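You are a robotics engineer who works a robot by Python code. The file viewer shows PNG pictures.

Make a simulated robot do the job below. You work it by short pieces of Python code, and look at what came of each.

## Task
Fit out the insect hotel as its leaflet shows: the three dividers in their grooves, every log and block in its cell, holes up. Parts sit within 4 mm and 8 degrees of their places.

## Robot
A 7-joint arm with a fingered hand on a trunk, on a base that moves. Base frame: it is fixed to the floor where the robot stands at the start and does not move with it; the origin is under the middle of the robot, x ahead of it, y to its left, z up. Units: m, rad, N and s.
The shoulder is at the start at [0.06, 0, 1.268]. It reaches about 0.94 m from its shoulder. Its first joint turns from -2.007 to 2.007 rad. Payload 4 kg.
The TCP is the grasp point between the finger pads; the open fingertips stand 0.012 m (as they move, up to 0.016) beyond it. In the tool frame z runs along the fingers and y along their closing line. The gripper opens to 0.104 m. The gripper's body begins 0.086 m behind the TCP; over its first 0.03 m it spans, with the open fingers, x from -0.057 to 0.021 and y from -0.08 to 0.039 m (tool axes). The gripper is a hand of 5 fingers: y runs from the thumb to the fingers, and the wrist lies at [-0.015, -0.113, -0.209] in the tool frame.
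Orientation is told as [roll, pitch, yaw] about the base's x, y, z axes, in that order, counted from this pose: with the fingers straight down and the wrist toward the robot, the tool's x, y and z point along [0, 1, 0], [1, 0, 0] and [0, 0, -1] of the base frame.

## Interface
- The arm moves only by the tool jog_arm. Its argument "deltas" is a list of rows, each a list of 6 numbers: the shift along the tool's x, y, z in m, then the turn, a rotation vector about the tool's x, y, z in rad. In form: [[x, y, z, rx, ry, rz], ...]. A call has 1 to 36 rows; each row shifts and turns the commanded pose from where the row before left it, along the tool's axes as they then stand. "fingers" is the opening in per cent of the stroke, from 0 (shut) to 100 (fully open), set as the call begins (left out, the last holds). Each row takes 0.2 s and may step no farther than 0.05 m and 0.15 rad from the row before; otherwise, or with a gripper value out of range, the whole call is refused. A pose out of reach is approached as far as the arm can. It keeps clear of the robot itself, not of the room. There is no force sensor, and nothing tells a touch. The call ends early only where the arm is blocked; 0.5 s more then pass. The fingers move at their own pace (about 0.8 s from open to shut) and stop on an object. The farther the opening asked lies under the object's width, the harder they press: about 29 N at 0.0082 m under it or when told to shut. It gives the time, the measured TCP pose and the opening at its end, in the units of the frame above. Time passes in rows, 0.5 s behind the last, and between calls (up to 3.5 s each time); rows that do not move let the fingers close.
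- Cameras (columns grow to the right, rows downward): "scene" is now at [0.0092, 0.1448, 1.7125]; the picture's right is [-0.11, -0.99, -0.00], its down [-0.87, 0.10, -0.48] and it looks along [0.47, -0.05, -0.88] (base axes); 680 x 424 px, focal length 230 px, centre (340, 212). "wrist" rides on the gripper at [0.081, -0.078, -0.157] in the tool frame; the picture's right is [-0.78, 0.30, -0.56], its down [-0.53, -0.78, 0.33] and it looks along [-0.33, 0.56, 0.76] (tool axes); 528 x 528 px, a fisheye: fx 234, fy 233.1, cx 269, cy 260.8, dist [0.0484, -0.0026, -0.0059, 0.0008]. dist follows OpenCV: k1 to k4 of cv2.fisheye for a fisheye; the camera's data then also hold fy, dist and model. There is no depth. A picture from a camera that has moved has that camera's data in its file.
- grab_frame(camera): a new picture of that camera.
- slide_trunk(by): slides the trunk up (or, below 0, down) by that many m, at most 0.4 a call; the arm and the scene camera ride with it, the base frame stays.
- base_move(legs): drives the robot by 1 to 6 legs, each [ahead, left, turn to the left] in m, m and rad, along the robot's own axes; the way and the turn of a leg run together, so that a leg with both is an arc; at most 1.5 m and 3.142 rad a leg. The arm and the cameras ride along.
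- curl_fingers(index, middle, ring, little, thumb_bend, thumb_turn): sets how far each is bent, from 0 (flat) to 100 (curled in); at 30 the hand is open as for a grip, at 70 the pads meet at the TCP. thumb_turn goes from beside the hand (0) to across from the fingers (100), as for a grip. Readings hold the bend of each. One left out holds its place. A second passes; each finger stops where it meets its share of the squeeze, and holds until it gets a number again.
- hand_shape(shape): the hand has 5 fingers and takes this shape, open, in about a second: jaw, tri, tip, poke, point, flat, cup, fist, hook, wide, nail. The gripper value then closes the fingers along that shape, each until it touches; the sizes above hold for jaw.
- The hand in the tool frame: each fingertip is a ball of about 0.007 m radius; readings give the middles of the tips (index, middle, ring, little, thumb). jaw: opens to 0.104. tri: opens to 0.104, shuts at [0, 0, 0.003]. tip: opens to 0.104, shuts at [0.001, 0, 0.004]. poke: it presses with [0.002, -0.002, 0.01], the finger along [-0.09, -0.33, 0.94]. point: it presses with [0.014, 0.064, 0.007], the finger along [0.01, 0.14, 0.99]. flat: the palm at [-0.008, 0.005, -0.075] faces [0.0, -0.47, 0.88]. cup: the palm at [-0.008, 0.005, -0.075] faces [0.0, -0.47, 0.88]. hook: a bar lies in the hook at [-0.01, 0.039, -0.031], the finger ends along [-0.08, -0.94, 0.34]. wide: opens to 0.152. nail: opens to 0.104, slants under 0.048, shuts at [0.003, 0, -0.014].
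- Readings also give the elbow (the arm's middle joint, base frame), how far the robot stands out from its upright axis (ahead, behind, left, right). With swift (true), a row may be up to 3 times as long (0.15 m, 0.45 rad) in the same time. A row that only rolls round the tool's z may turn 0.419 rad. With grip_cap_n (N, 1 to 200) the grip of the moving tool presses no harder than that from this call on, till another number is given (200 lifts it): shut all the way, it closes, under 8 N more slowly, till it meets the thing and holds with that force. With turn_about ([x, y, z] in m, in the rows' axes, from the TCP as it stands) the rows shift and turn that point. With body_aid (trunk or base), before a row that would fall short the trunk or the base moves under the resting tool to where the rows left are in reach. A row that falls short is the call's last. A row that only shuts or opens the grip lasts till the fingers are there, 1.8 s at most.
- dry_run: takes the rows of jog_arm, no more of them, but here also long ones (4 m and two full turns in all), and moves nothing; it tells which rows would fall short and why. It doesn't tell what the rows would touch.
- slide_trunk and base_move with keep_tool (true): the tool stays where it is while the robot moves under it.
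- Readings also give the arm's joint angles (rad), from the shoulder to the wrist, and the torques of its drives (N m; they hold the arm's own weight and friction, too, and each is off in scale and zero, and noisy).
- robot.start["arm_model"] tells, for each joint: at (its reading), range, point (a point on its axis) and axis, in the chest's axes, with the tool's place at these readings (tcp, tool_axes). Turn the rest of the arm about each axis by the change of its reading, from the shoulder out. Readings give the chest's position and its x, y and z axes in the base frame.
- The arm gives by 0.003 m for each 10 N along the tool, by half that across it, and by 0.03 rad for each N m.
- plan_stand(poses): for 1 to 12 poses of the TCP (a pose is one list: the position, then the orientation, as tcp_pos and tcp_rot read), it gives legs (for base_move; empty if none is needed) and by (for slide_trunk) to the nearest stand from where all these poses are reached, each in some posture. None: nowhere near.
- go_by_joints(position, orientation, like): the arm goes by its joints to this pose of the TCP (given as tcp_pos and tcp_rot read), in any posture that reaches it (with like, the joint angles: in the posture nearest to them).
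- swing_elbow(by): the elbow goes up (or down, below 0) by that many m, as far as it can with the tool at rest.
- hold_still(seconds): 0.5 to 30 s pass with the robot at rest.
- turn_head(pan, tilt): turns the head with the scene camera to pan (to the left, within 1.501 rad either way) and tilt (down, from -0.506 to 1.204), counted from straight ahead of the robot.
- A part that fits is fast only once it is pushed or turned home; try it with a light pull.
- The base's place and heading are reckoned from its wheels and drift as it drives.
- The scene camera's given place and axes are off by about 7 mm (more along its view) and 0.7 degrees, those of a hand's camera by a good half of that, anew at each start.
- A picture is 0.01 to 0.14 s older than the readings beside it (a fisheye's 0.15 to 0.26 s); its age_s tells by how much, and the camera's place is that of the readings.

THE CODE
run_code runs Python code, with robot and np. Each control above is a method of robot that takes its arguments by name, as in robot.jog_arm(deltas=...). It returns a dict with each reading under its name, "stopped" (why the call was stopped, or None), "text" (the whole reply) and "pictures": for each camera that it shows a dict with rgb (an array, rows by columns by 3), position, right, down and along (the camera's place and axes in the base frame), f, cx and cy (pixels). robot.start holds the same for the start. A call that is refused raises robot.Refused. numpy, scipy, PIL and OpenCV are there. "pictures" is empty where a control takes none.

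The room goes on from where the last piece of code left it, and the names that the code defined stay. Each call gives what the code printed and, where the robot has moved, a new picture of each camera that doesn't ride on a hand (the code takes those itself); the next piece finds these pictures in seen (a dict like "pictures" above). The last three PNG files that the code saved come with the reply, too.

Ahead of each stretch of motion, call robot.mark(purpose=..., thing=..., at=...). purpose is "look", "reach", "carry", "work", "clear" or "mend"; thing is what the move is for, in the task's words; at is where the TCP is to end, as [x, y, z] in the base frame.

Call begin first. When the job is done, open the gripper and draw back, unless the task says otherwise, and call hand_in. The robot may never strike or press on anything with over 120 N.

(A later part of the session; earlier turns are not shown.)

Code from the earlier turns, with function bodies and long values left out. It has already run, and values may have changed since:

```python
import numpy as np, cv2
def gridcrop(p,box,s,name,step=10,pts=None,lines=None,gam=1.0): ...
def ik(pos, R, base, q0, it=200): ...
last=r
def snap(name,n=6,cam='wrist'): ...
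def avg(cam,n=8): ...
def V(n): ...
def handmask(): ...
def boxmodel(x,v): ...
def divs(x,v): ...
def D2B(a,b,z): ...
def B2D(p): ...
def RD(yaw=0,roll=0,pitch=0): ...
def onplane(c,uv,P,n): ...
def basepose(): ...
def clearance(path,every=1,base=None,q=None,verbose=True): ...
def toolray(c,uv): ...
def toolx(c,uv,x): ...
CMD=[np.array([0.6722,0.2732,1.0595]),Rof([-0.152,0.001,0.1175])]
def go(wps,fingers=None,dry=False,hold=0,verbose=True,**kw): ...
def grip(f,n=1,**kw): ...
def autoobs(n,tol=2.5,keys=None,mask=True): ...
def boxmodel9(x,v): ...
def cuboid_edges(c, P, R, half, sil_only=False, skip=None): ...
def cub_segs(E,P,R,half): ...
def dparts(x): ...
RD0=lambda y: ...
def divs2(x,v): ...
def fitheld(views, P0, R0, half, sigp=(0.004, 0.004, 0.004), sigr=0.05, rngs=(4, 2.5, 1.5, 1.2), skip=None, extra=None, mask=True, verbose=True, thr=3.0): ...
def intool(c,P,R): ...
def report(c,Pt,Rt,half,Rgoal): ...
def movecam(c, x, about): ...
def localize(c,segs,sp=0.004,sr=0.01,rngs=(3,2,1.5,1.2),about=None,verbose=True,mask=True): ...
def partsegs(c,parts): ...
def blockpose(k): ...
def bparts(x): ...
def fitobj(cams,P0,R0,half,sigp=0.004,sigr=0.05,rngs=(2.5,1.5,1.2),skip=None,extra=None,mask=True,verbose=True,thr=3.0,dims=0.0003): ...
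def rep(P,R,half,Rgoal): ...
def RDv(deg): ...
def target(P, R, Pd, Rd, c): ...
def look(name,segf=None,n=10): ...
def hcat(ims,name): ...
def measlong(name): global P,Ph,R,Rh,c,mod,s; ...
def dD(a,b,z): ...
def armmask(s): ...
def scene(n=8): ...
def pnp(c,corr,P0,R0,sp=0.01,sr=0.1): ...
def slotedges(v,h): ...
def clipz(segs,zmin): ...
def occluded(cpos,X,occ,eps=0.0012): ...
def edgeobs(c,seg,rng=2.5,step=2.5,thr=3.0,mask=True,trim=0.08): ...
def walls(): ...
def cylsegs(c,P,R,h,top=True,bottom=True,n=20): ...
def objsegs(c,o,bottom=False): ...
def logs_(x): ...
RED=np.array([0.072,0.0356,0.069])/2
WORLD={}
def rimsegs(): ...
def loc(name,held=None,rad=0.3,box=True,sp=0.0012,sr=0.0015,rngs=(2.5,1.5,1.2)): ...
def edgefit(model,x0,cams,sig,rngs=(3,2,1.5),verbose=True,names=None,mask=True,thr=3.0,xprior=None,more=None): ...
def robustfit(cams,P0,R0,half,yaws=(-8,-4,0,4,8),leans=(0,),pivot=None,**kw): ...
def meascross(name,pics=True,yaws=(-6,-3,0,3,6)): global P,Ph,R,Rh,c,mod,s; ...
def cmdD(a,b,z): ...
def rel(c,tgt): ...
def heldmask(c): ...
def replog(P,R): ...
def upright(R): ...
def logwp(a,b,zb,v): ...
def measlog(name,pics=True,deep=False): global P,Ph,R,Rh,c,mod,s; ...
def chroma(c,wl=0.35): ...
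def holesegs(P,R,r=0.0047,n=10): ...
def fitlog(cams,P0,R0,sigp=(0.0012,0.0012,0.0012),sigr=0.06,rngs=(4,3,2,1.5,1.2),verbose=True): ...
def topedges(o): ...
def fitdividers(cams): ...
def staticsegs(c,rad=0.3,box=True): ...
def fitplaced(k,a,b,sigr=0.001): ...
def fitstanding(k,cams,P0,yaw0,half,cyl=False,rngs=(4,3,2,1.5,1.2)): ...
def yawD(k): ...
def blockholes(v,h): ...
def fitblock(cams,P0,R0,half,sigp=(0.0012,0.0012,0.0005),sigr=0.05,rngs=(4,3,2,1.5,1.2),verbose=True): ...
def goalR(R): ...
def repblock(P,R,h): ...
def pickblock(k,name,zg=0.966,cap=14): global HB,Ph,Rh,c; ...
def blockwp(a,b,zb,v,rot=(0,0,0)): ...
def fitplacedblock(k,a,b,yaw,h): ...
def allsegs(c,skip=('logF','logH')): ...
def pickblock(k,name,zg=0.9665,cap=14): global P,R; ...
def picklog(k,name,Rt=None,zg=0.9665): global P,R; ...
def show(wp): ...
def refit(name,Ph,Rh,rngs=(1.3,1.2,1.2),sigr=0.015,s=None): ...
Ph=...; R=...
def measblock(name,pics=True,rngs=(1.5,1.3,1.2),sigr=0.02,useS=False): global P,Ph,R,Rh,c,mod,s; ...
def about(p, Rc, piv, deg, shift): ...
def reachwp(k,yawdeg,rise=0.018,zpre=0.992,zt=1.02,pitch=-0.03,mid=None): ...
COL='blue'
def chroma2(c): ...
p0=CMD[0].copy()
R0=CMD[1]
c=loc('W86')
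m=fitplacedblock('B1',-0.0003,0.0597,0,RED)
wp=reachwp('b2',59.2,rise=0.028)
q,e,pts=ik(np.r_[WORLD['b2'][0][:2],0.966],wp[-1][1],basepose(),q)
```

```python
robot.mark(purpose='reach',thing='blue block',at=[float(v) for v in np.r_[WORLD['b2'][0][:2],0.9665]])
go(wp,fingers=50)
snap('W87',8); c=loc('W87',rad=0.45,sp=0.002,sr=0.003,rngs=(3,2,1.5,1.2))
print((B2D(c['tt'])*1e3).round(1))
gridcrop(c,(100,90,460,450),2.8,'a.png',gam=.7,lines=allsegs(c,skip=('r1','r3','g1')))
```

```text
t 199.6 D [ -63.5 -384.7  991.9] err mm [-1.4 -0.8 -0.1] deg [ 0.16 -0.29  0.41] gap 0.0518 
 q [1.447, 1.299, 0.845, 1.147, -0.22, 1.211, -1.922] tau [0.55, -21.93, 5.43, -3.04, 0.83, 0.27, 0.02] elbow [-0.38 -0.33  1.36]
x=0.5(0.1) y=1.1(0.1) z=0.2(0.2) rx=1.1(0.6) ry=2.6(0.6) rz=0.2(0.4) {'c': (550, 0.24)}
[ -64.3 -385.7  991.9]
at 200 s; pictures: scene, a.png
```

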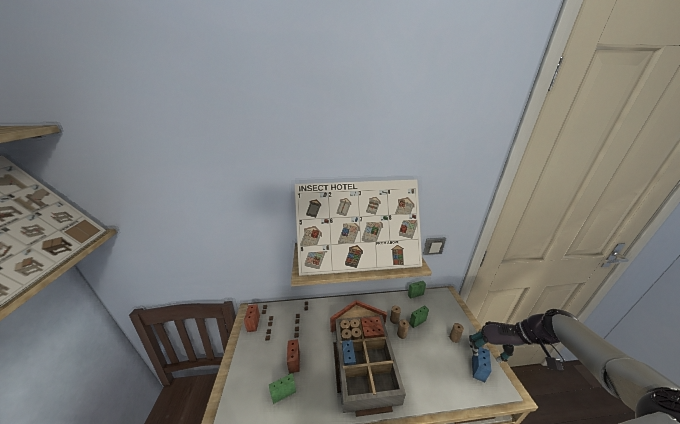

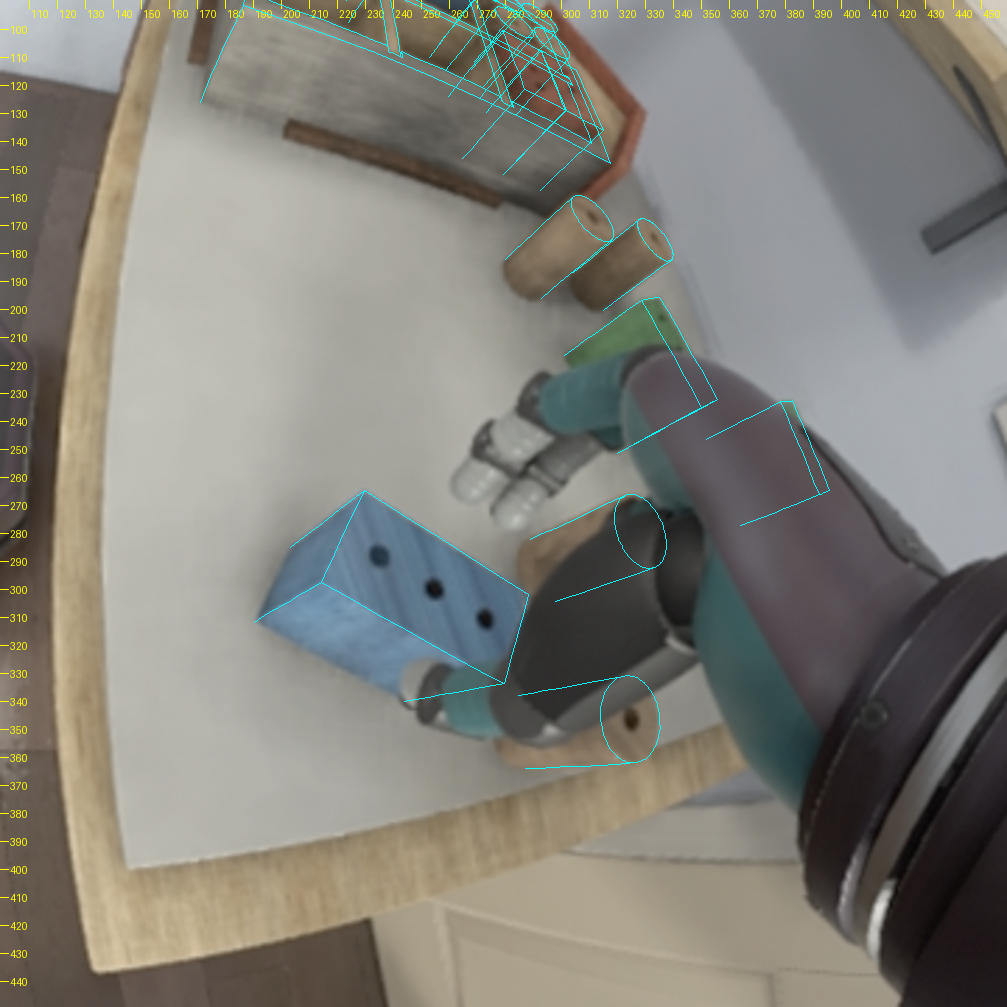

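```python
pickblock('b2','W88')
assert 0.027<last['finger_gap']<0.035 and abs(Ph[0])<0.004
p0=CMD[0].copy()
h=blockwp(0.0022,0.0175,0.9755,0.015,rot=(0,-4,0))
wp=[(p0+[0,0,0.02],CMD[1],0.02),(p0+dD(4,20,70),CMD[1]),(h[0]+dD(-6,-175,10),h[1]),(h[0]+dD(0,-25,8),h[1]),h]
show(wp); assert np.linalg.norm(B2D(h[0])-[0.0,0.0175,1.043])<0.012
clearance(go(wp,dry=True))
robot.mark(purpose='carry',thing='blue block',at=[float(v) for v in D2B(0.0,0.0225,0.995)])
go(wp)
measblock('W89',rngs=(2.5,1.5,1.2))
```

```text
block at [ -61.8 -383.8  932.5] was [ -62.1 -383.9  933. ]
t 202.2 gap 0.0311 bend [59.0, 59.0, 97.0, 98.0, 58.0, 100.0] tips [[0.0086, 0.0221, 0.0041], [-0.0084, 0.0222, 0.0039], [-0.0001, -0.024, 0.0035]] D [ -59.6 -384.5  967.1] None
x=0.1(0.1) y=-0.5(0.1) z=0.3(0.2) rx=2.6(0.6) ry=0.5(0.5) rz=0.3(0.3) {'c': (522, 0.24)}
a=-0.1(0.1) b=-0.1(0.1) z=0.0(0.2) ra=-1.4(1.4) rb=-0.3(1.7) rz=2.3(1.9) {'W': (164, 0.15)}
block top [-61.9, -383.8, 967.0] bottom [-61.8, -383.9, 898.0] rot [ -0.08  -0.05 -30.84] | bottom a -101.9 -21.8 b -417.7 -350.2 z 897.9 898.1
true tool [ -60.9 -383.5  966.9] in tool [ 0.0006 -0.002   0.0344]
[ -59.4 -381.7  986.6] [ 0.  -0.  58.7]
[ -55.4 -361.7 1036.6] [ 0.  -0.  58.7]
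[  -6.4 -154.9 1053.9] [-3.  -3.1 89.5]
[  -0.4   -4.9 1051.9] [-3.  -3.1 89.5]
[  -0.4   20.1 1043.9] [-3.  -3.1 89.5]
15 every row is in reach
{'shelf': (0.057, 12, 6)} ik err 0.0 q end [ 0.98  1.04  1.02  1.82 -0.23  0.73 -1.65] elbow D [-0.25 -0.25  1.45]
t 206.2 D [  -1.9   19.3 1046.4] err mm [-1.5 -0.8  2.5] deg [ 0.13 -0.54 -0.18] gap 0.0303 
 q [1.002, 1.026, 1.028, 1.84, -0.22, 0.726, -1.656] tau [0.75, -15.17, 5.66, -2.77, 0.58, 0.09, -0.05] elbow [-0.25 -0.25  1.45]
x=-0.1(0.1) y=1.6(0.0) z=-0.3(0.0) rx=0.8(0.4) ry=-0.6(0.5) rz=0.4(0.2) {'c': (903, 0.2)}
a=-0.1(0.1) b=0.0(0.2) z=0.5(0.2) ra=-1.7(1.7) rb=34.3(2.1) rz=-1.7(2.1) {'W': (161, 0.19)}
block top [-2.8, 17.1, 1046.5] bottom [0.1, 16.8, 977.5] rot [-0.2  -2.4  -0.15] | bottom a -36.0 36.1 b -1.1 34.7 z 976.0 979.1
in tool [ 0.0019 -0.002   0.0339] [-0.035  0.037 -0.999] tool D [  -2.1   17.8 1046. ] cmd [  -0.4   20.1 1043.9] gap 0.0303
at 206 s; pictures: scene, a.png
```

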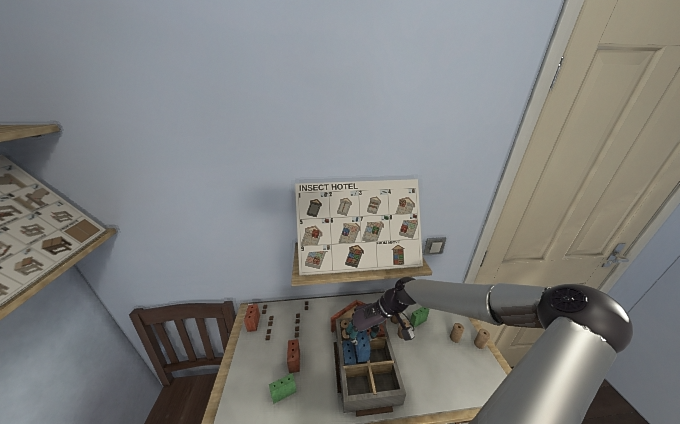

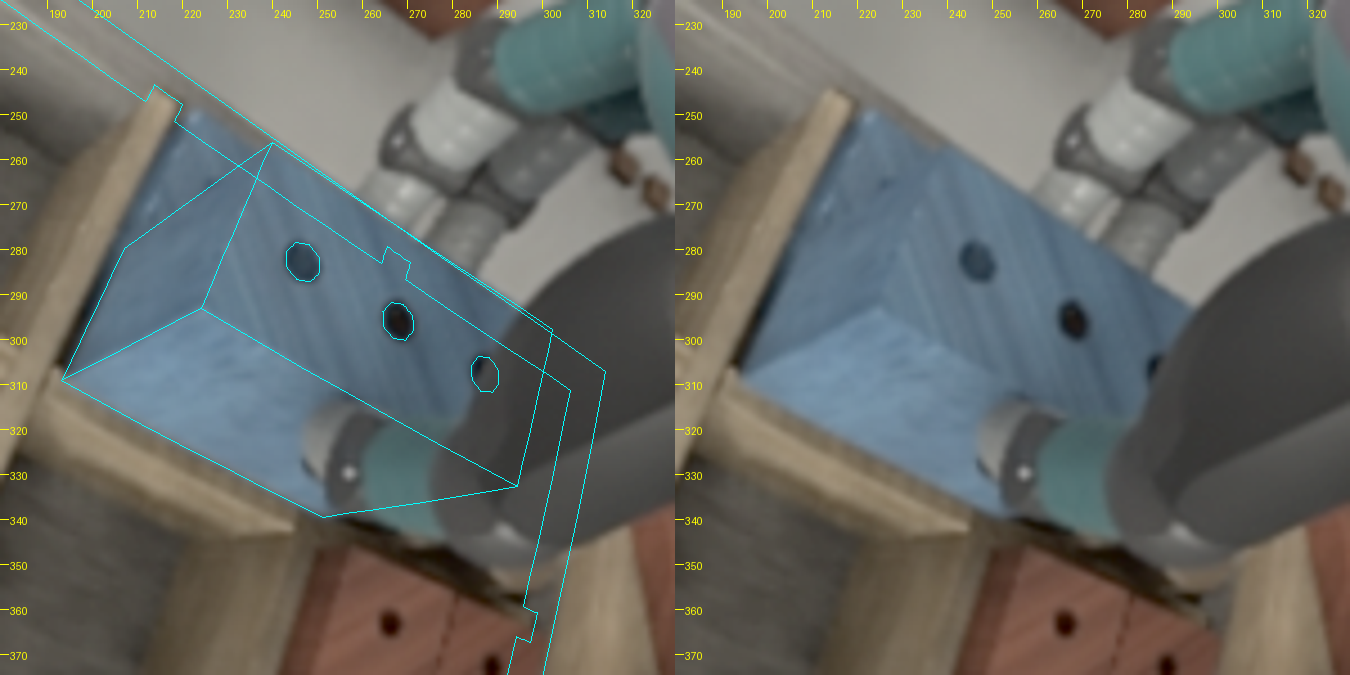

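```python
wp=[blockwp(0.0018,0.0185,0.9738,0.005,rot=(0,-3.7,0)),blockwp(0.0018,0.0248,0.973,0.004,rot=(0,-3.7,0))]
show(wp); go(wp); measblock('W90')
```

```text
[  -0.2   21.5 1040.2] [-3.9 -4.3 89.6]
[  -0.2   27.8 1039.4] [-3.9 -4.3 89.6]
t 207.4 D [  -1.9   24.8 1040.3] err mm [-1.7 -3.   0.9] deg [-0.18 -0.04  0.21] gap 0.0303 
 q [0.993, 1.035, 1.023, 1.854, -0.23, 0.695, -1.663] tau [-0.43, -16.1, 6.15, -2.59, 0.69, -0.07, 0.06] elbow [-0.25 -0.25  1.45]
x=0.0(0.0) y=2.4(0.0) z=0.2(0.0) rx=0.1(0.4) ry=1.2(0.5) rz=-0.2(0.2) {'c': (898, 0.19)}
a=-0.4(0.1) b=-0.4(0.2) z=0.6(0.2) ra=-6.1(1.8) rb=30.4(2.1) rz=15.0(2.1) {'W': (159, 0.24)}
block top [-3.9, 21.6, 1040.9] bottom [-1.9, 20.9, 972.0] rot [-0.58 -1.6   1.22] | bottom a -38.3 34.4 b 2.3 39.4 z 970.8 973.2
in tool [ 0.0032 -0.0025  0.0332] [-0.065  0.042 -0.997] tool D [  -2.8   22.7 1039.8] cmd [  -0.2   27.8 1039.4] gap 0.0303
at 207 s; pictures: scene, a.png
```

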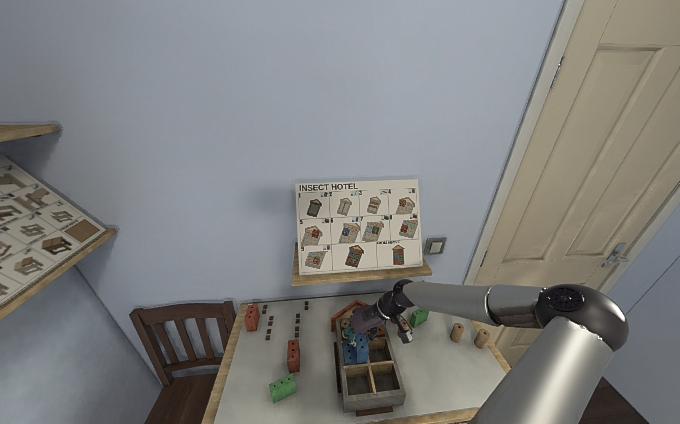

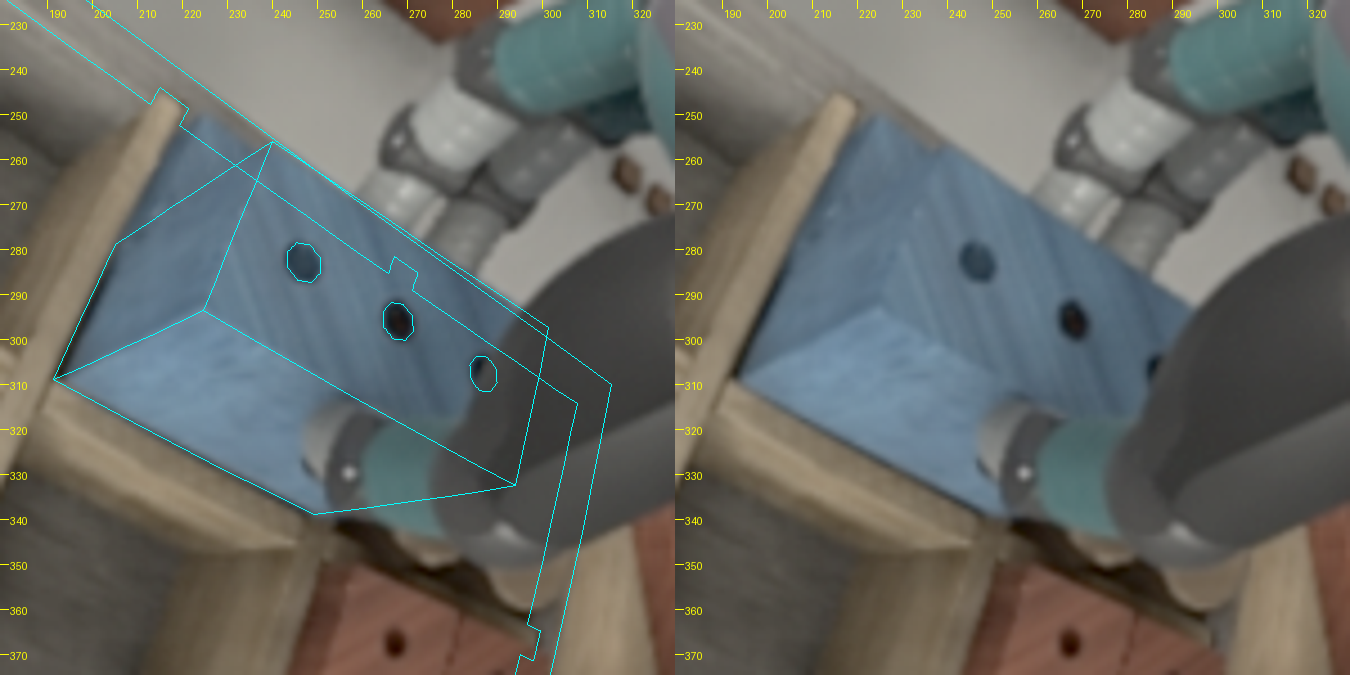

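```python
def chroma2(c):
    q=dict(c); f=c['rgb'].astype(np.float32); Rr,G,B=f[...,0],f[...,1],f[...,2]
    if COL=='blue': ch=np.maximum(B-Rr,-8)*2
    elif COL=='green': ch=np.maximum(G-Rr,-5)*3
    else: ch=np.maximum(Rr-G,12)*3
    q['rgb']=np.stack([f.mean(2)*0.12,ch,0*ch],2); return q
Ph=np.array([0.0019,-0.002,0.0339]); Rh=V('W89')['RR'].T@RDv([-0.2,-2.4,-0.15])@goalR(R)
for n in ['W89','W90']:
    c,P,R,mod=refit(n,Ph,Rh); Ph,Rh=intool(c,P,R); print(n,Ph.round(4),Rh[:,2].round(3),Rh[:,0].round(3))
hcat([gridcrop(c,(180,265,265,350),8,'t.png',gam=.6),gridcrop(c,(180,265,265,350),8,'t.png',gam=.6,lines=mod('W')+topedges(WORLD['cN'])+topedges(WORLD['long']))],'a.png')
```

```text
x=-0.1(0.1) y=1.6(0.0) z=-0.3(0.0) rx=0.8(0.4) ry=-0.6(0.5) rz=0.4(0.2) {'c': (903, 0.2)}
a=0.0(0.1) b=-0.1(0.2) z=0.1(0.2) ra=5.1(1.9) rb=0.3(2.5) rz=0.9(2.3) {'W': (157, 0.2)}
block top [-2.9, 17.0, 1046.5] bottom [-0.0, 17.0, 977.6] rot [ 0.05 -2.34 -0.13] | bottom a -36.0 36.0 b -0.8 34.9 z 976.1 979.1
W89 [ 0.0019 -0.0019  0.0338] [-0.036  0.032 -0.999] [-0.999  0.008  0.036]
x=0.0(0.0) y=2.4(0.0) z=0.2(0.0) rx=0.1(0.4) ry=1.2(0.5) rz=-0.2(0.2) {'c': (898, 0.19)}
a=-0.2(0.2) b=-0.2(0.2) z=0.3(0.2) ra=-5.2(1.9) rb=11.4(2.3) rz=3.0(2.3) {'W': (158, 0.24)}
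block top [-3.7, 21.7, 1040.7] bottom [-0.5, 21.3, 971.8] rot [-0.3  -2.63  0.55] | bottom a -36.6 35.6 b 3.2 39.5 z 970.1 973.5
W90 [ 0.0024 -0.0023  0.0334] [-0.047  0.037 -0.998] [-0.999  0.011  0.048]
at 207 s; pictures: a.png
```

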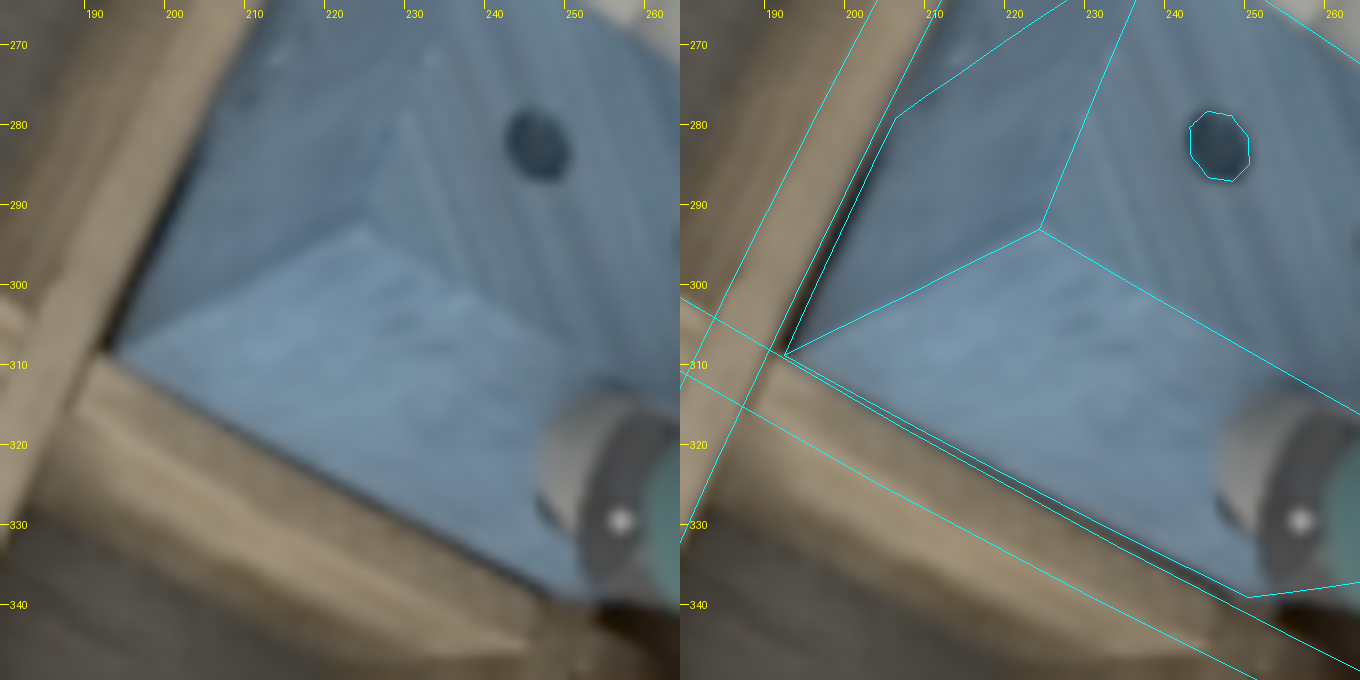

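```python
p0=CMD[0].copy(); R0=CMD[1]
go([(p0+dD(0.7,2.8,-0.5),R0,0.003)]); measblock('W91',pics=False)
hcat([gridcrop(c,(180,265,265,350),8,'t.png',gam=.6),gridcrop(c,(180,265,265,350),8,'t.png',gam=.6,lines=mod('W')+topedges(WORLD['cN'])+topedges(WORLD['long']))],'a.png')
```

```text
t 208.1 D [  -0.9   27.7 1040.2] err mm [-1.4 -2.9  1.3] deg [-0.3  -0.04  0.21] gap 0.0303 
 q [0.984, 1.033, 1.021, 1.854, -0.23, 0.689, -1.656] tau [-0.79, -15.88, 6.07, -2.05, 0.8, -0.12, 0.04] elbow [-0.25 -0.24  1.45]
x=-0.2(0.0) y=2.8(0.0) z=0.2(0.0) rx=-1.8(0.4) ry=0.5(0.5) rz=0.8(0.2) {'c': (959, 0.21)}
a=-0.2(0.2) b=-0.2(0.2) z=0.3(0.3) ra=-17.1(2.0) rb=12.1(2.5) rz=4.9(2.2) {'W': (155, 0.26)}
block top [-3.1, 24.3, 1041.2] bottom [-0.8, 22.8, 972.3] rot [-1.31 -1.92  0.83] | bottom a -37.0 35.4 b 4.5 41.1 z 970.7 973.9
in tool [ 0.003  -0.003   0.0331] [-0.059  0.054 -0.997] tool D [  -2.    25.5 1040.1] cmd [   0.5   30.6 1038.9] gap 0.0303
at 208 s; pictures: scene, a.png
```

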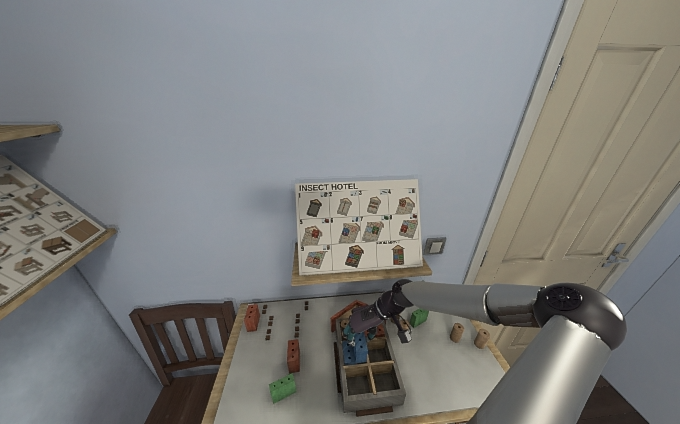

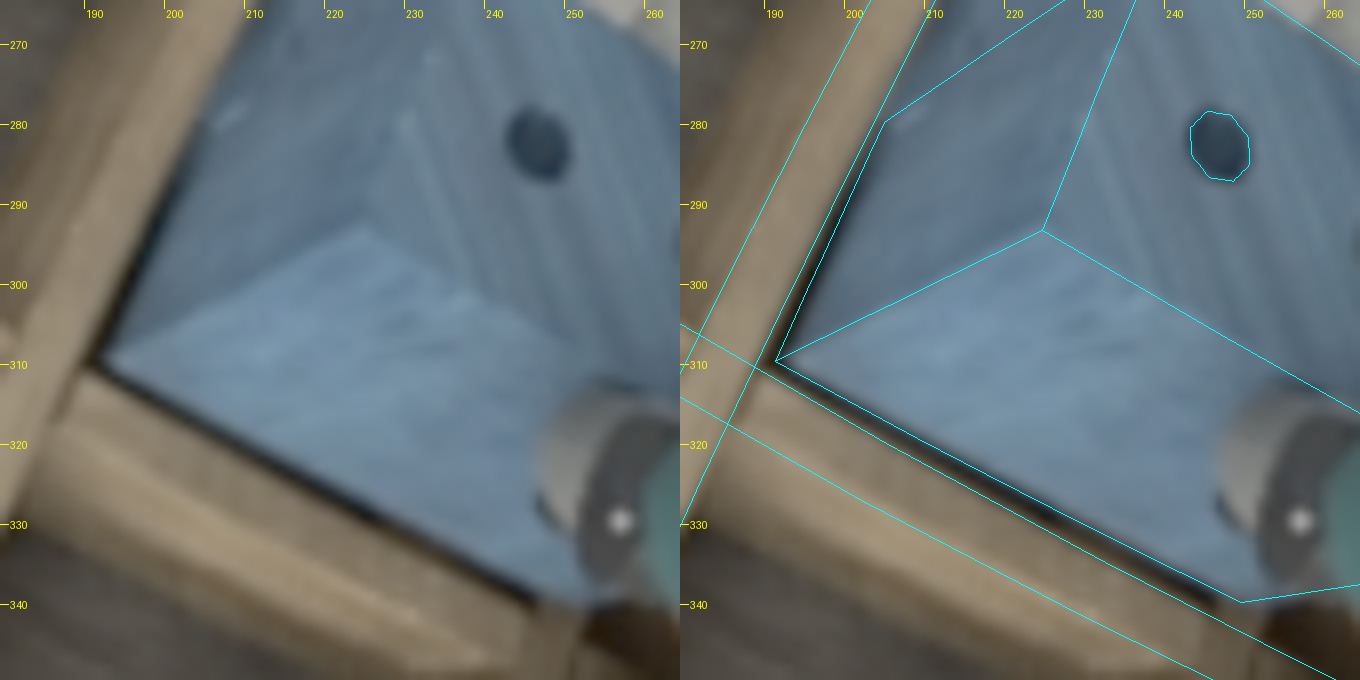

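```python
def chroma2(c):
    q=dict(c); f=c['rgb'].astype(np.float32); Rr,G,B=f[...,0],f[...,1],f[...,2]
    if COL=='blue': ch=np.maximum(B-Rr,2)*2
    elif COL=='green': ch=np.maximum(G-Rr,1)*3
    else: ch=np.maximum(Rr-G,14)*3
    q['rgb']=np.stack([f.mean(2)*0.12,ch,0*ch],2); return q
Ph=np.array([0.0019,-0.002,0.0339]); Rh=V('W89')['RR'].T@RDv([-0.2,-2.4,-0.15])@goalR(R)
c,P,R,mod=refit('W91',Ph,Rh); Ph,Rh=intool(c,P,R); print(Ph.round(4),Rh[:,2].round(3))
p0=CMD[0].copy(); R0=CMD[1]
go([(p0+dD(0,0,-5.0),R0,0.004),(p0+dD(-2.4,0,-5.4),R0,0.003)]); measblock('W92',pics=False)
hcat([gridcrop(c,(180,265,265,350),8,'t.png',gam=.6),gridcrop(c,(180,265,265,350),8,'t.png',gam=.6,lines=mod('W')+topedges(WORLD['cN'])+topedges(WORLD['long'])+topedges(WORLD['cF']))],'a.png')
```

```text
x=-0.2(0.0) y=2.8(0.0) z=0.2(0.0) rx=-1.8(0.4) ry=0.4(0.5) rz=0.8(0.2) {'c': (978, 0.21)}
a=-0.0(0.2) b=-0.2(0.2) z=0.1(0.3) ra=-12.8(2.0) rb=15.0(2.4) rz=3.6(2.2) {'W': (155, 0.23)}
block top [-2.8, 24.6, 1040.7] bottom [0.2, 23.4, 971.7] rot [-1.06 -2.42  0.52] | bottom a -36.0 36.3 b 5.2 41.5 z 969.9 973.6
[ 0.0024 -0.0026  0.0338] [-0.05   0.05  -0.997]
t 209.5 D [  -4.2   27.2 1033.9] err mm [-2.2 -3.4  0.4] deg [-0.3  -0.04  0.21] gap 0.0303 
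 q [0.984, 1.042, 1.012, 1.862, -0.237, 0.674, -1.66] tau [-0.34, -15.47, 6.26, -1.53, 0.9, 0.08, 0.02] elbow [-0.25 -0.24  1.45]
x=-0.2(0.0) y=1.6(0.0) z=-0.1(0.0) rx=-0.3(0.4) ry=1.3(0.5) rz=0.0(0.2) {'c': (947, 0.21)}
a=0.2(0.2) b=0.1(0.2) z=-0.5(0.2) ra=3.1(1.8) rb=-47.1(2.1) rz=-16.5(2.1) {'W': (148, 0.17)}
block top [-4.9, 25.3, 1034.1] bottom [1.3, 24.0, 965.4] rot [-0.99 -5.14 -0.45] | bottom a -34.7 37.3 b 6.0 42.1 z 961.9 968.9
in tool [ 0.0007 -0.0024  0.0343] [-0.004  0.048 -0.999] tool D [  -4.3   26.1 1034. ] cmd [  -1.9   30.6 1033.5] gap 0.0303
at 210 s; pictures: scene, a.png
```

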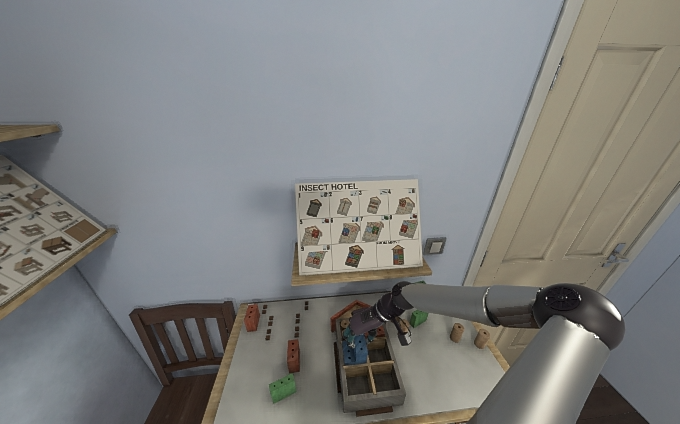

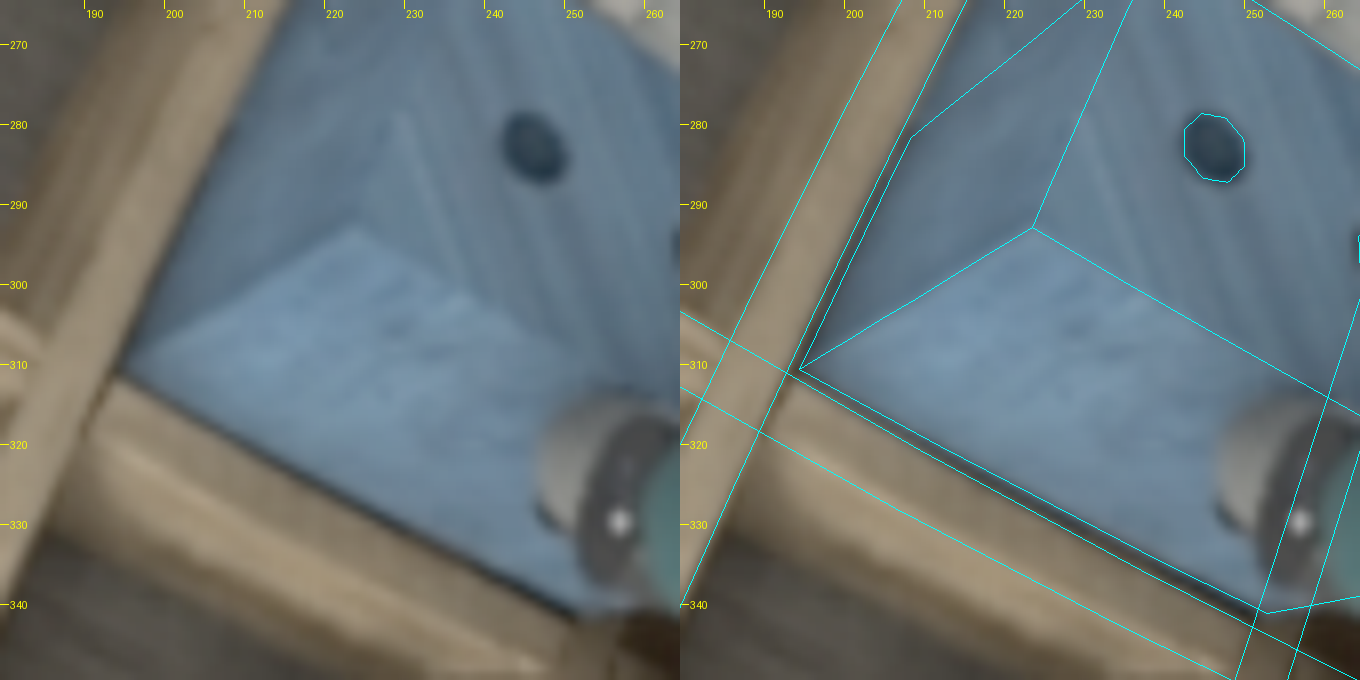

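```python
p0=CMD[0].copy(); R0=CMD[1]
go([(p0+dD(-0.5,-1.6,0),R0,0.003),(p0+dD(-2.4,-1.6,0),R0,0.003)]); measblock('W93',pics=False)
def zoom(): hcat([gridcrop(c,(180,265,265,350),8,'t.png',gam=.6),gridcrop(c,(180,265,265,350),8,'t.png',gam=.6,lines=mod('W')+rimsegs()+topedges(WORLD['cN'])+topedges(WORLD['long'])+topedges(WORLD['cF']))],'a.png')
zoom()
```

```text
t 210.3 D [  -6.4   27.  1033.3] err mm [-2.1 -2.  -0.2] deg [ 0.28 -0.22  0.2 ] gap 0.0303 
 q [0.995, 1.049, 1.016, 1.866, -0.236, 0.675, -1.67] tau [0.39, -15.32, 6.22, -1.8, 0.71, 0.06, 0.0] elbow [-0.25 -0.25  1.44]
x=-1.6(0.0) y=2.0(0.0) z=0.1(0.0) rx=1.3(0.4) ry=-0.2(0.5) rz=0.4(0.2) {'c': (934, 0.21)}
a=0.2(0.2) b=0.2(0.2) z=-0.4(0.2) ra=8.3(1.8) rb=-4.9(2.1) rz=-9.2(2.1) {'W': (151, 0.15)}
block top [-5.3, 24.5, 1033.1] bottom [1.2, 24.3, 964.4] rot [-0.14 -5.45 -1.01] | bottom a -34.9 37.4 b 5.9 42.7 z 961.0 967.9
in tool [ 0.0003 -0.002   0.0347] [ 0.001  0.04  -0.999] tool D [  -5.    25.1 1033.4] cmd [  -4.3   29.  1033.5] gap 0.0303
at 210 s; pictures: scene, a.png
```

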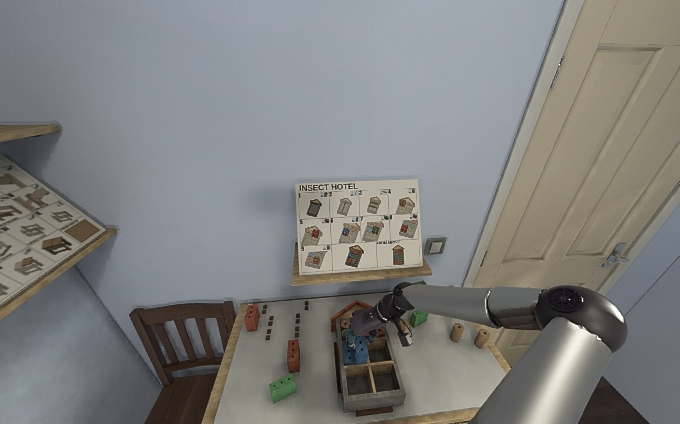

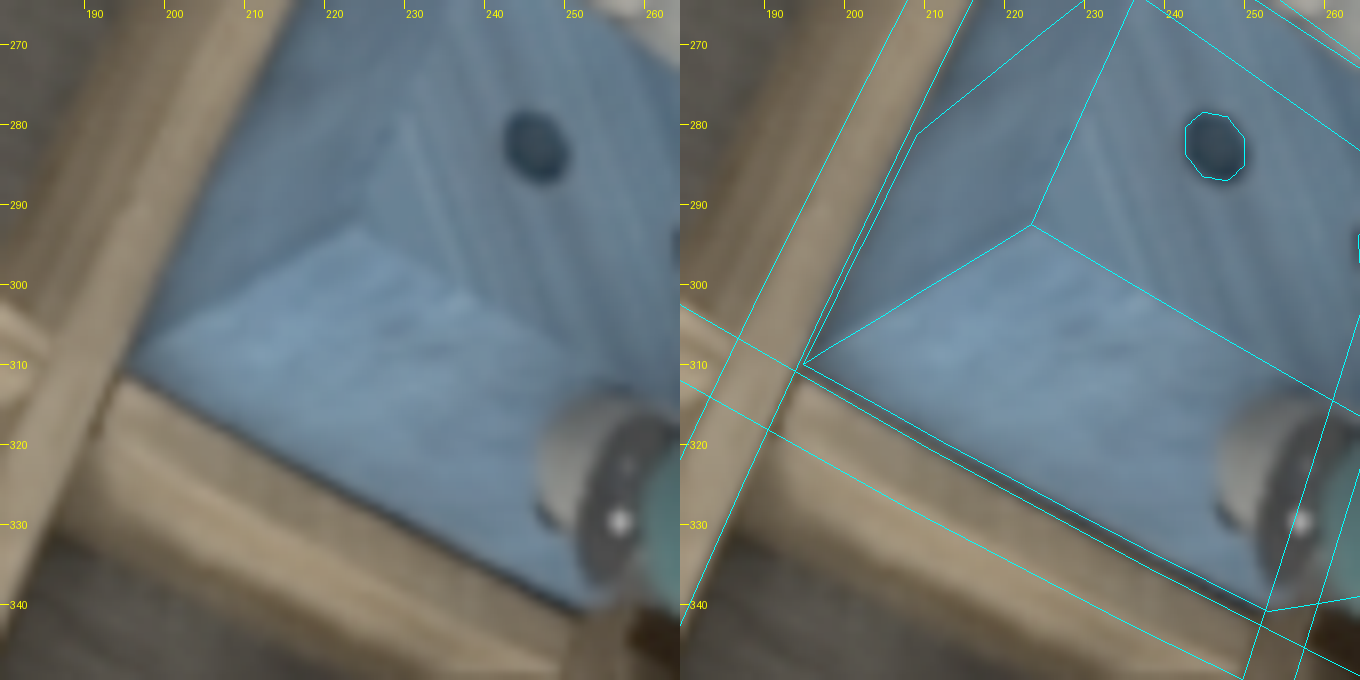

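```python
p0=CMD[0].copy(); R0=CMD[1]
go([(p0+dD(-1.6,-0.2,0.6),R0,0.003)]); measblock('W94',pics=False); zoom()
```

```text
t 210.8 D [  -8.2   27.7 1033.5] err mm [-2.3 -1.1 -0.6] deg [ 0.33 -0.22  0.2 ] gap 0.0299 
 q [1.0, 1.045, 1.019, 1.873, -0.234, 0.674, -1.67] tau [0.46, -15.79, 6.16, -1.72, 0.79, 0.11, 0.06] elbow [-0.25 -0.25  1.44]
x=-2.2(0.0) y=1.9(0.0) z=-0.0(0.0) rx=0.7(0.4) ry=0.5(0.5) rz=-0.6(0.2) {'c': (931, 0.21)}
a=0.0(0.2) b=0.0(0.2) z=-0.1(0.2) ra=2.1(1.8) rb=-32.0(2.1) rz=-5.5(2.1) {'W': (154, 0.19)}
block top [-7.4, 24.4, 1033.1] bottom [1.3, 24.4, 964.6] rot [ 0.06 -7.27 -1.32] | bottom a -34.8 37.4 b 5.8 43.0 z 960.0 969.2
in tool [-0.0008 -0.0019  0.0348] [ 0.033  0.039 -0.999] tool D [  -7.1   24.9 1033.5] cmd [  -5.9   28.8 1034.1] gap 0.0299
at 211 s; pictures: scene, a.png
```

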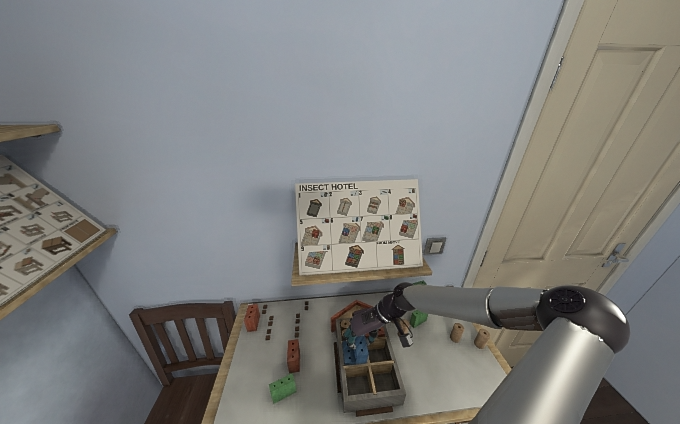

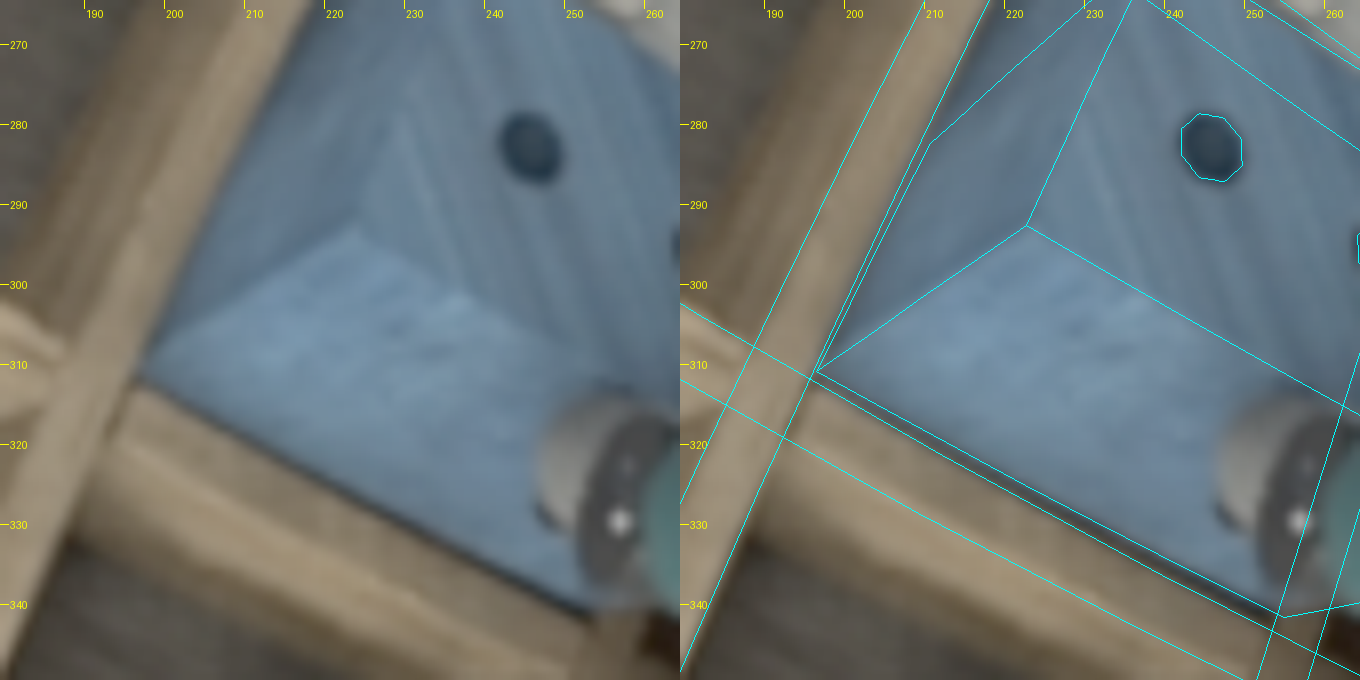

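```python
p0=CMD[0].copy(); R0=CMD[1]
piv=dD(7.5,-0.5,-68.5)
w1=about(p0,R0,piv,(0,1.0,0),(0,-0.2,-4.5))+(0.003,)
w2=about(p0,R0,piv,(0,6.0,0.5),(0.7,-0.8,-13.5))+(0.004,)
wp=[w1,w2]; show(wp); go(wp); measblock('W95')
```

```text
[  -4.7   28.6 1029.7] [-3.1 -3.5 89.6]
[   2.   28. 1021.] [ 0.8  0.4 90.1]
t 212.5 D [   1.    25.  1022.4] err mm [-1.  -3.   1.4] deg [ 0.11 -0.37 -0.15] gap 0.0292 
 q [0.922, 1.086, 0.969, 1.768, -0.227, 0.775, -1.628] tau [-0.4, -15.87, 5.89, -2.39, 0.74, 0.24, -0.01] elbow [-0.23 -0.24  1.43]
x=0.9(0.0) y=1.4(0.0) z=-0.2(0.0) rx=0.1(0.4) ry=2.4(0.5) rz=-2.0(0.2) {'c': (931, 0.26)}
a=0.6(0.2) b=-0.1(0.2) z=-0.6(0.3) ra=17.5(7.5) rb=-15.6(2.2) rz=17.5(3.3) {'W': (117, 0.29)}
block top [-0.1, 23.3, 1021.2] bottom [2.9, 24.4, 952.3] rot [ 0.9  -2.54 -0.05] | bottom a -33.0 38.9 b 6.5 42.2 z 950.4 954.2
in tool [-0.0019 -0.0013  0.0354] [ 0.049  0.021 -0.999] tool D [  -0.4   23.9 1022.2] cmd [   2.   28. 1021.] gap 0.0292
at 213 s; pictures: scene, a.png
```

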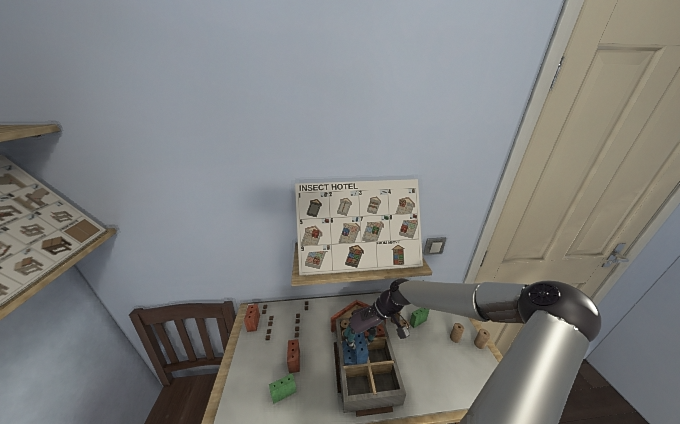

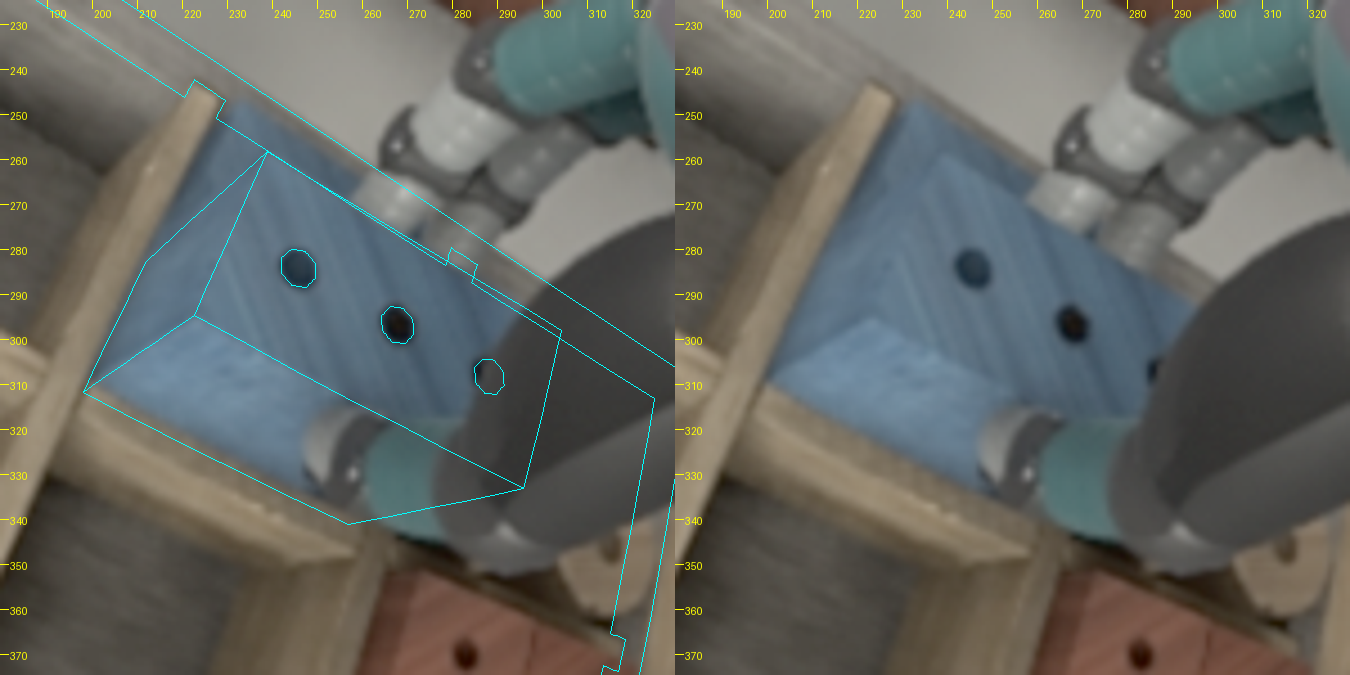

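```python
p0=CMD[0].copy(); R0=CMD[1]
go([(p0+dD(0,-1.0,-27.0),R0,0.008)])
measblock('W96',pics=False,sigr=0.005)
assert (B2D(P+R[:,2]*HB[2]))[2]<1.0
robot.mark(purpose='clear',thing='blue block',at=[float(v) for v in CMD[0]+[0,0,0.02]])
grip(42)
snap('W97',8); c=loc('W97'); m=fitplacedblock('B2',-0.0003,0.0232,0,RED); m+=fitplacedblock('B1',-0.0003,0.0597,0,RED)
hcat([gridcrop(c,(180,205,340,375),4,'t.png',gam=.6,lines=m+rimsegs()),gridcrop(c,(180,205,340,375),4,'t.png',gam=.6)],'a.png')
```

```text
t 213.9 D [  1.   25.3 996. ] err mm [-1.  -1.7  2. ] deg [ 0.16 -0.32 -0.15] gap 0.0293 
 q [0.906, 1.14, 0.932, 1.752, -0.25, 0.744, -1.649] tau [0.55, -16.48, 5.42, -1.59, 0.48, 0.18, -0.04] elbow [-0.22 -0.25  1.41]
x=-0.3(0.0) y=2.1(0.0) z=-1.8(0.1) rx=1.1(0.4) ry=-0.3(0.6) rz=-0.2(0.2) {'c': (650, 0.25)}
a=-0.6(0.2) b=0.2(0.2) z=-0.1(0.3) ra=3.5(4.3) rb=11.3(3.8) rz=-13.4(3.0) {'W': (98, 0.25)}
block top [0.3, 22.2, 996.6] bottom [2.4, 23.5, 927.6] rot [ 1.11 -1.72 -0.88] | bottom a -33.8 38.7 b 5.2 41.9 z 926.2 929.1
in tool [-0.001  -0.0011  0.0355] [ 0.038  0.018 -0.999] tool D [  0.7  22.6 997.7] cmd [  2.  27. 994.] gap 0.0293
t 215.4 gap 0.043 bend [53.0, 53.0, 96.0, 97.0, 54.0, 100.0] tips [[0.009, 0.028, 0.0042], [-0.0091, 0.029, 0.0042], [-0.0007, -0.0312, 0.0025]] D [  0.7  25.  996. ] None
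x=-0.0(0.0) y=2.1(0.0) z=-0.4(0.0) rx=1.9(0.3) ry=-0.8(0.4) rz=-0.1(0.2) {'c': (1012, 0.24)}
B2 block top [-0.4, 23.2, 977.9] bottom [-0.0, 23.2, 908.9] rot [-0.06 -0.31 -0.31] | bottom a -36.1 36.1 b 5.2 41.2 z 908.7 909.1
B1 block top [-0.8, 58.7, 979.6] bottom [-0.7, 58.8, 910.6] rot [ 0.11 -0.08 -2.29] | bottom a -37.4 36.0 b 39.6 78.0 z 910.5 910.7
at 215 s; pictures: scene, a.png
```

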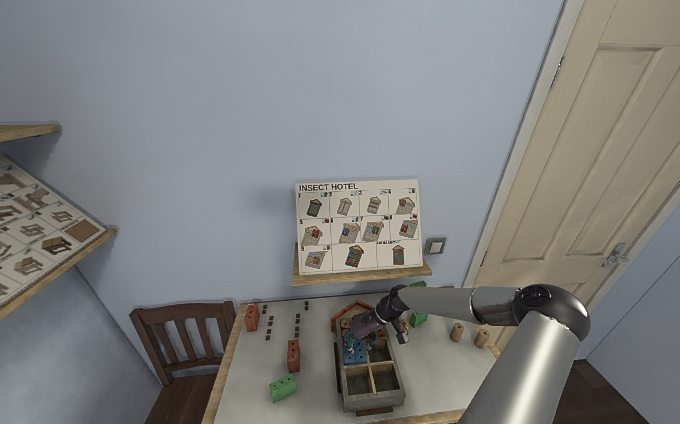

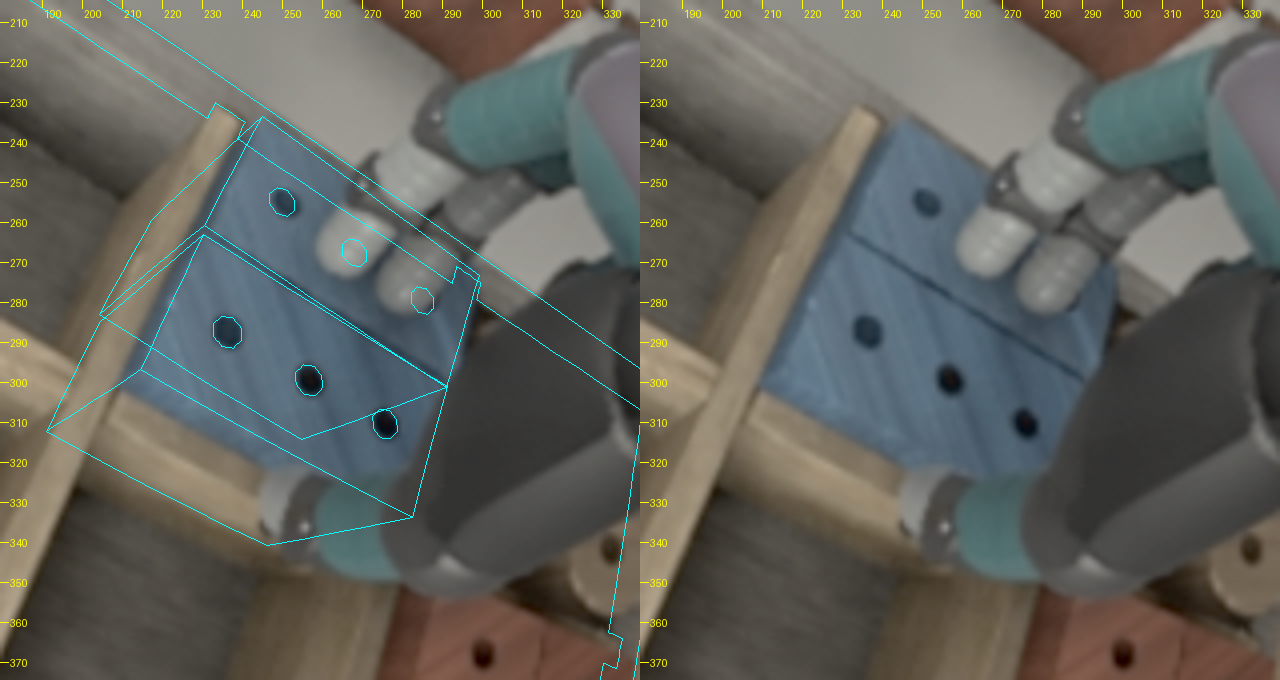

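```python
WORLD['B1']=(D2B(-0.0003,0.0594,0.9445),RD0(0),RED); WORLD['B2']=(D2B(-0.0003,0.0230,0.9445),RD0(0),RED)
COL='green'
wp=reachwp('g2',22.7,rise=0.018); show(wp)
q=clearance(go(wp,dry=True))
path=go(wp,dry=True)
```

```text
[   2.   27. 1012.] [ 0.8  0.4 90.1]
[ 128.  -237.6 1014. ] [ 0.   0.  22.7]
[ 133.1 -248.4  992. ] [ 0.   0.  22.7]
14 every row is in reach
{'shelf': (0.014, 10, 3), 'leaf': (0.046, 9, 3)} ik err 0.0 q end [ 1.03  1.16  0.69  1.35 -0.01  0.45 -1.19] elbow D [-0.25 -0.27  1.41]
14 every row is in reach
at 215 s; pictures: scene
```

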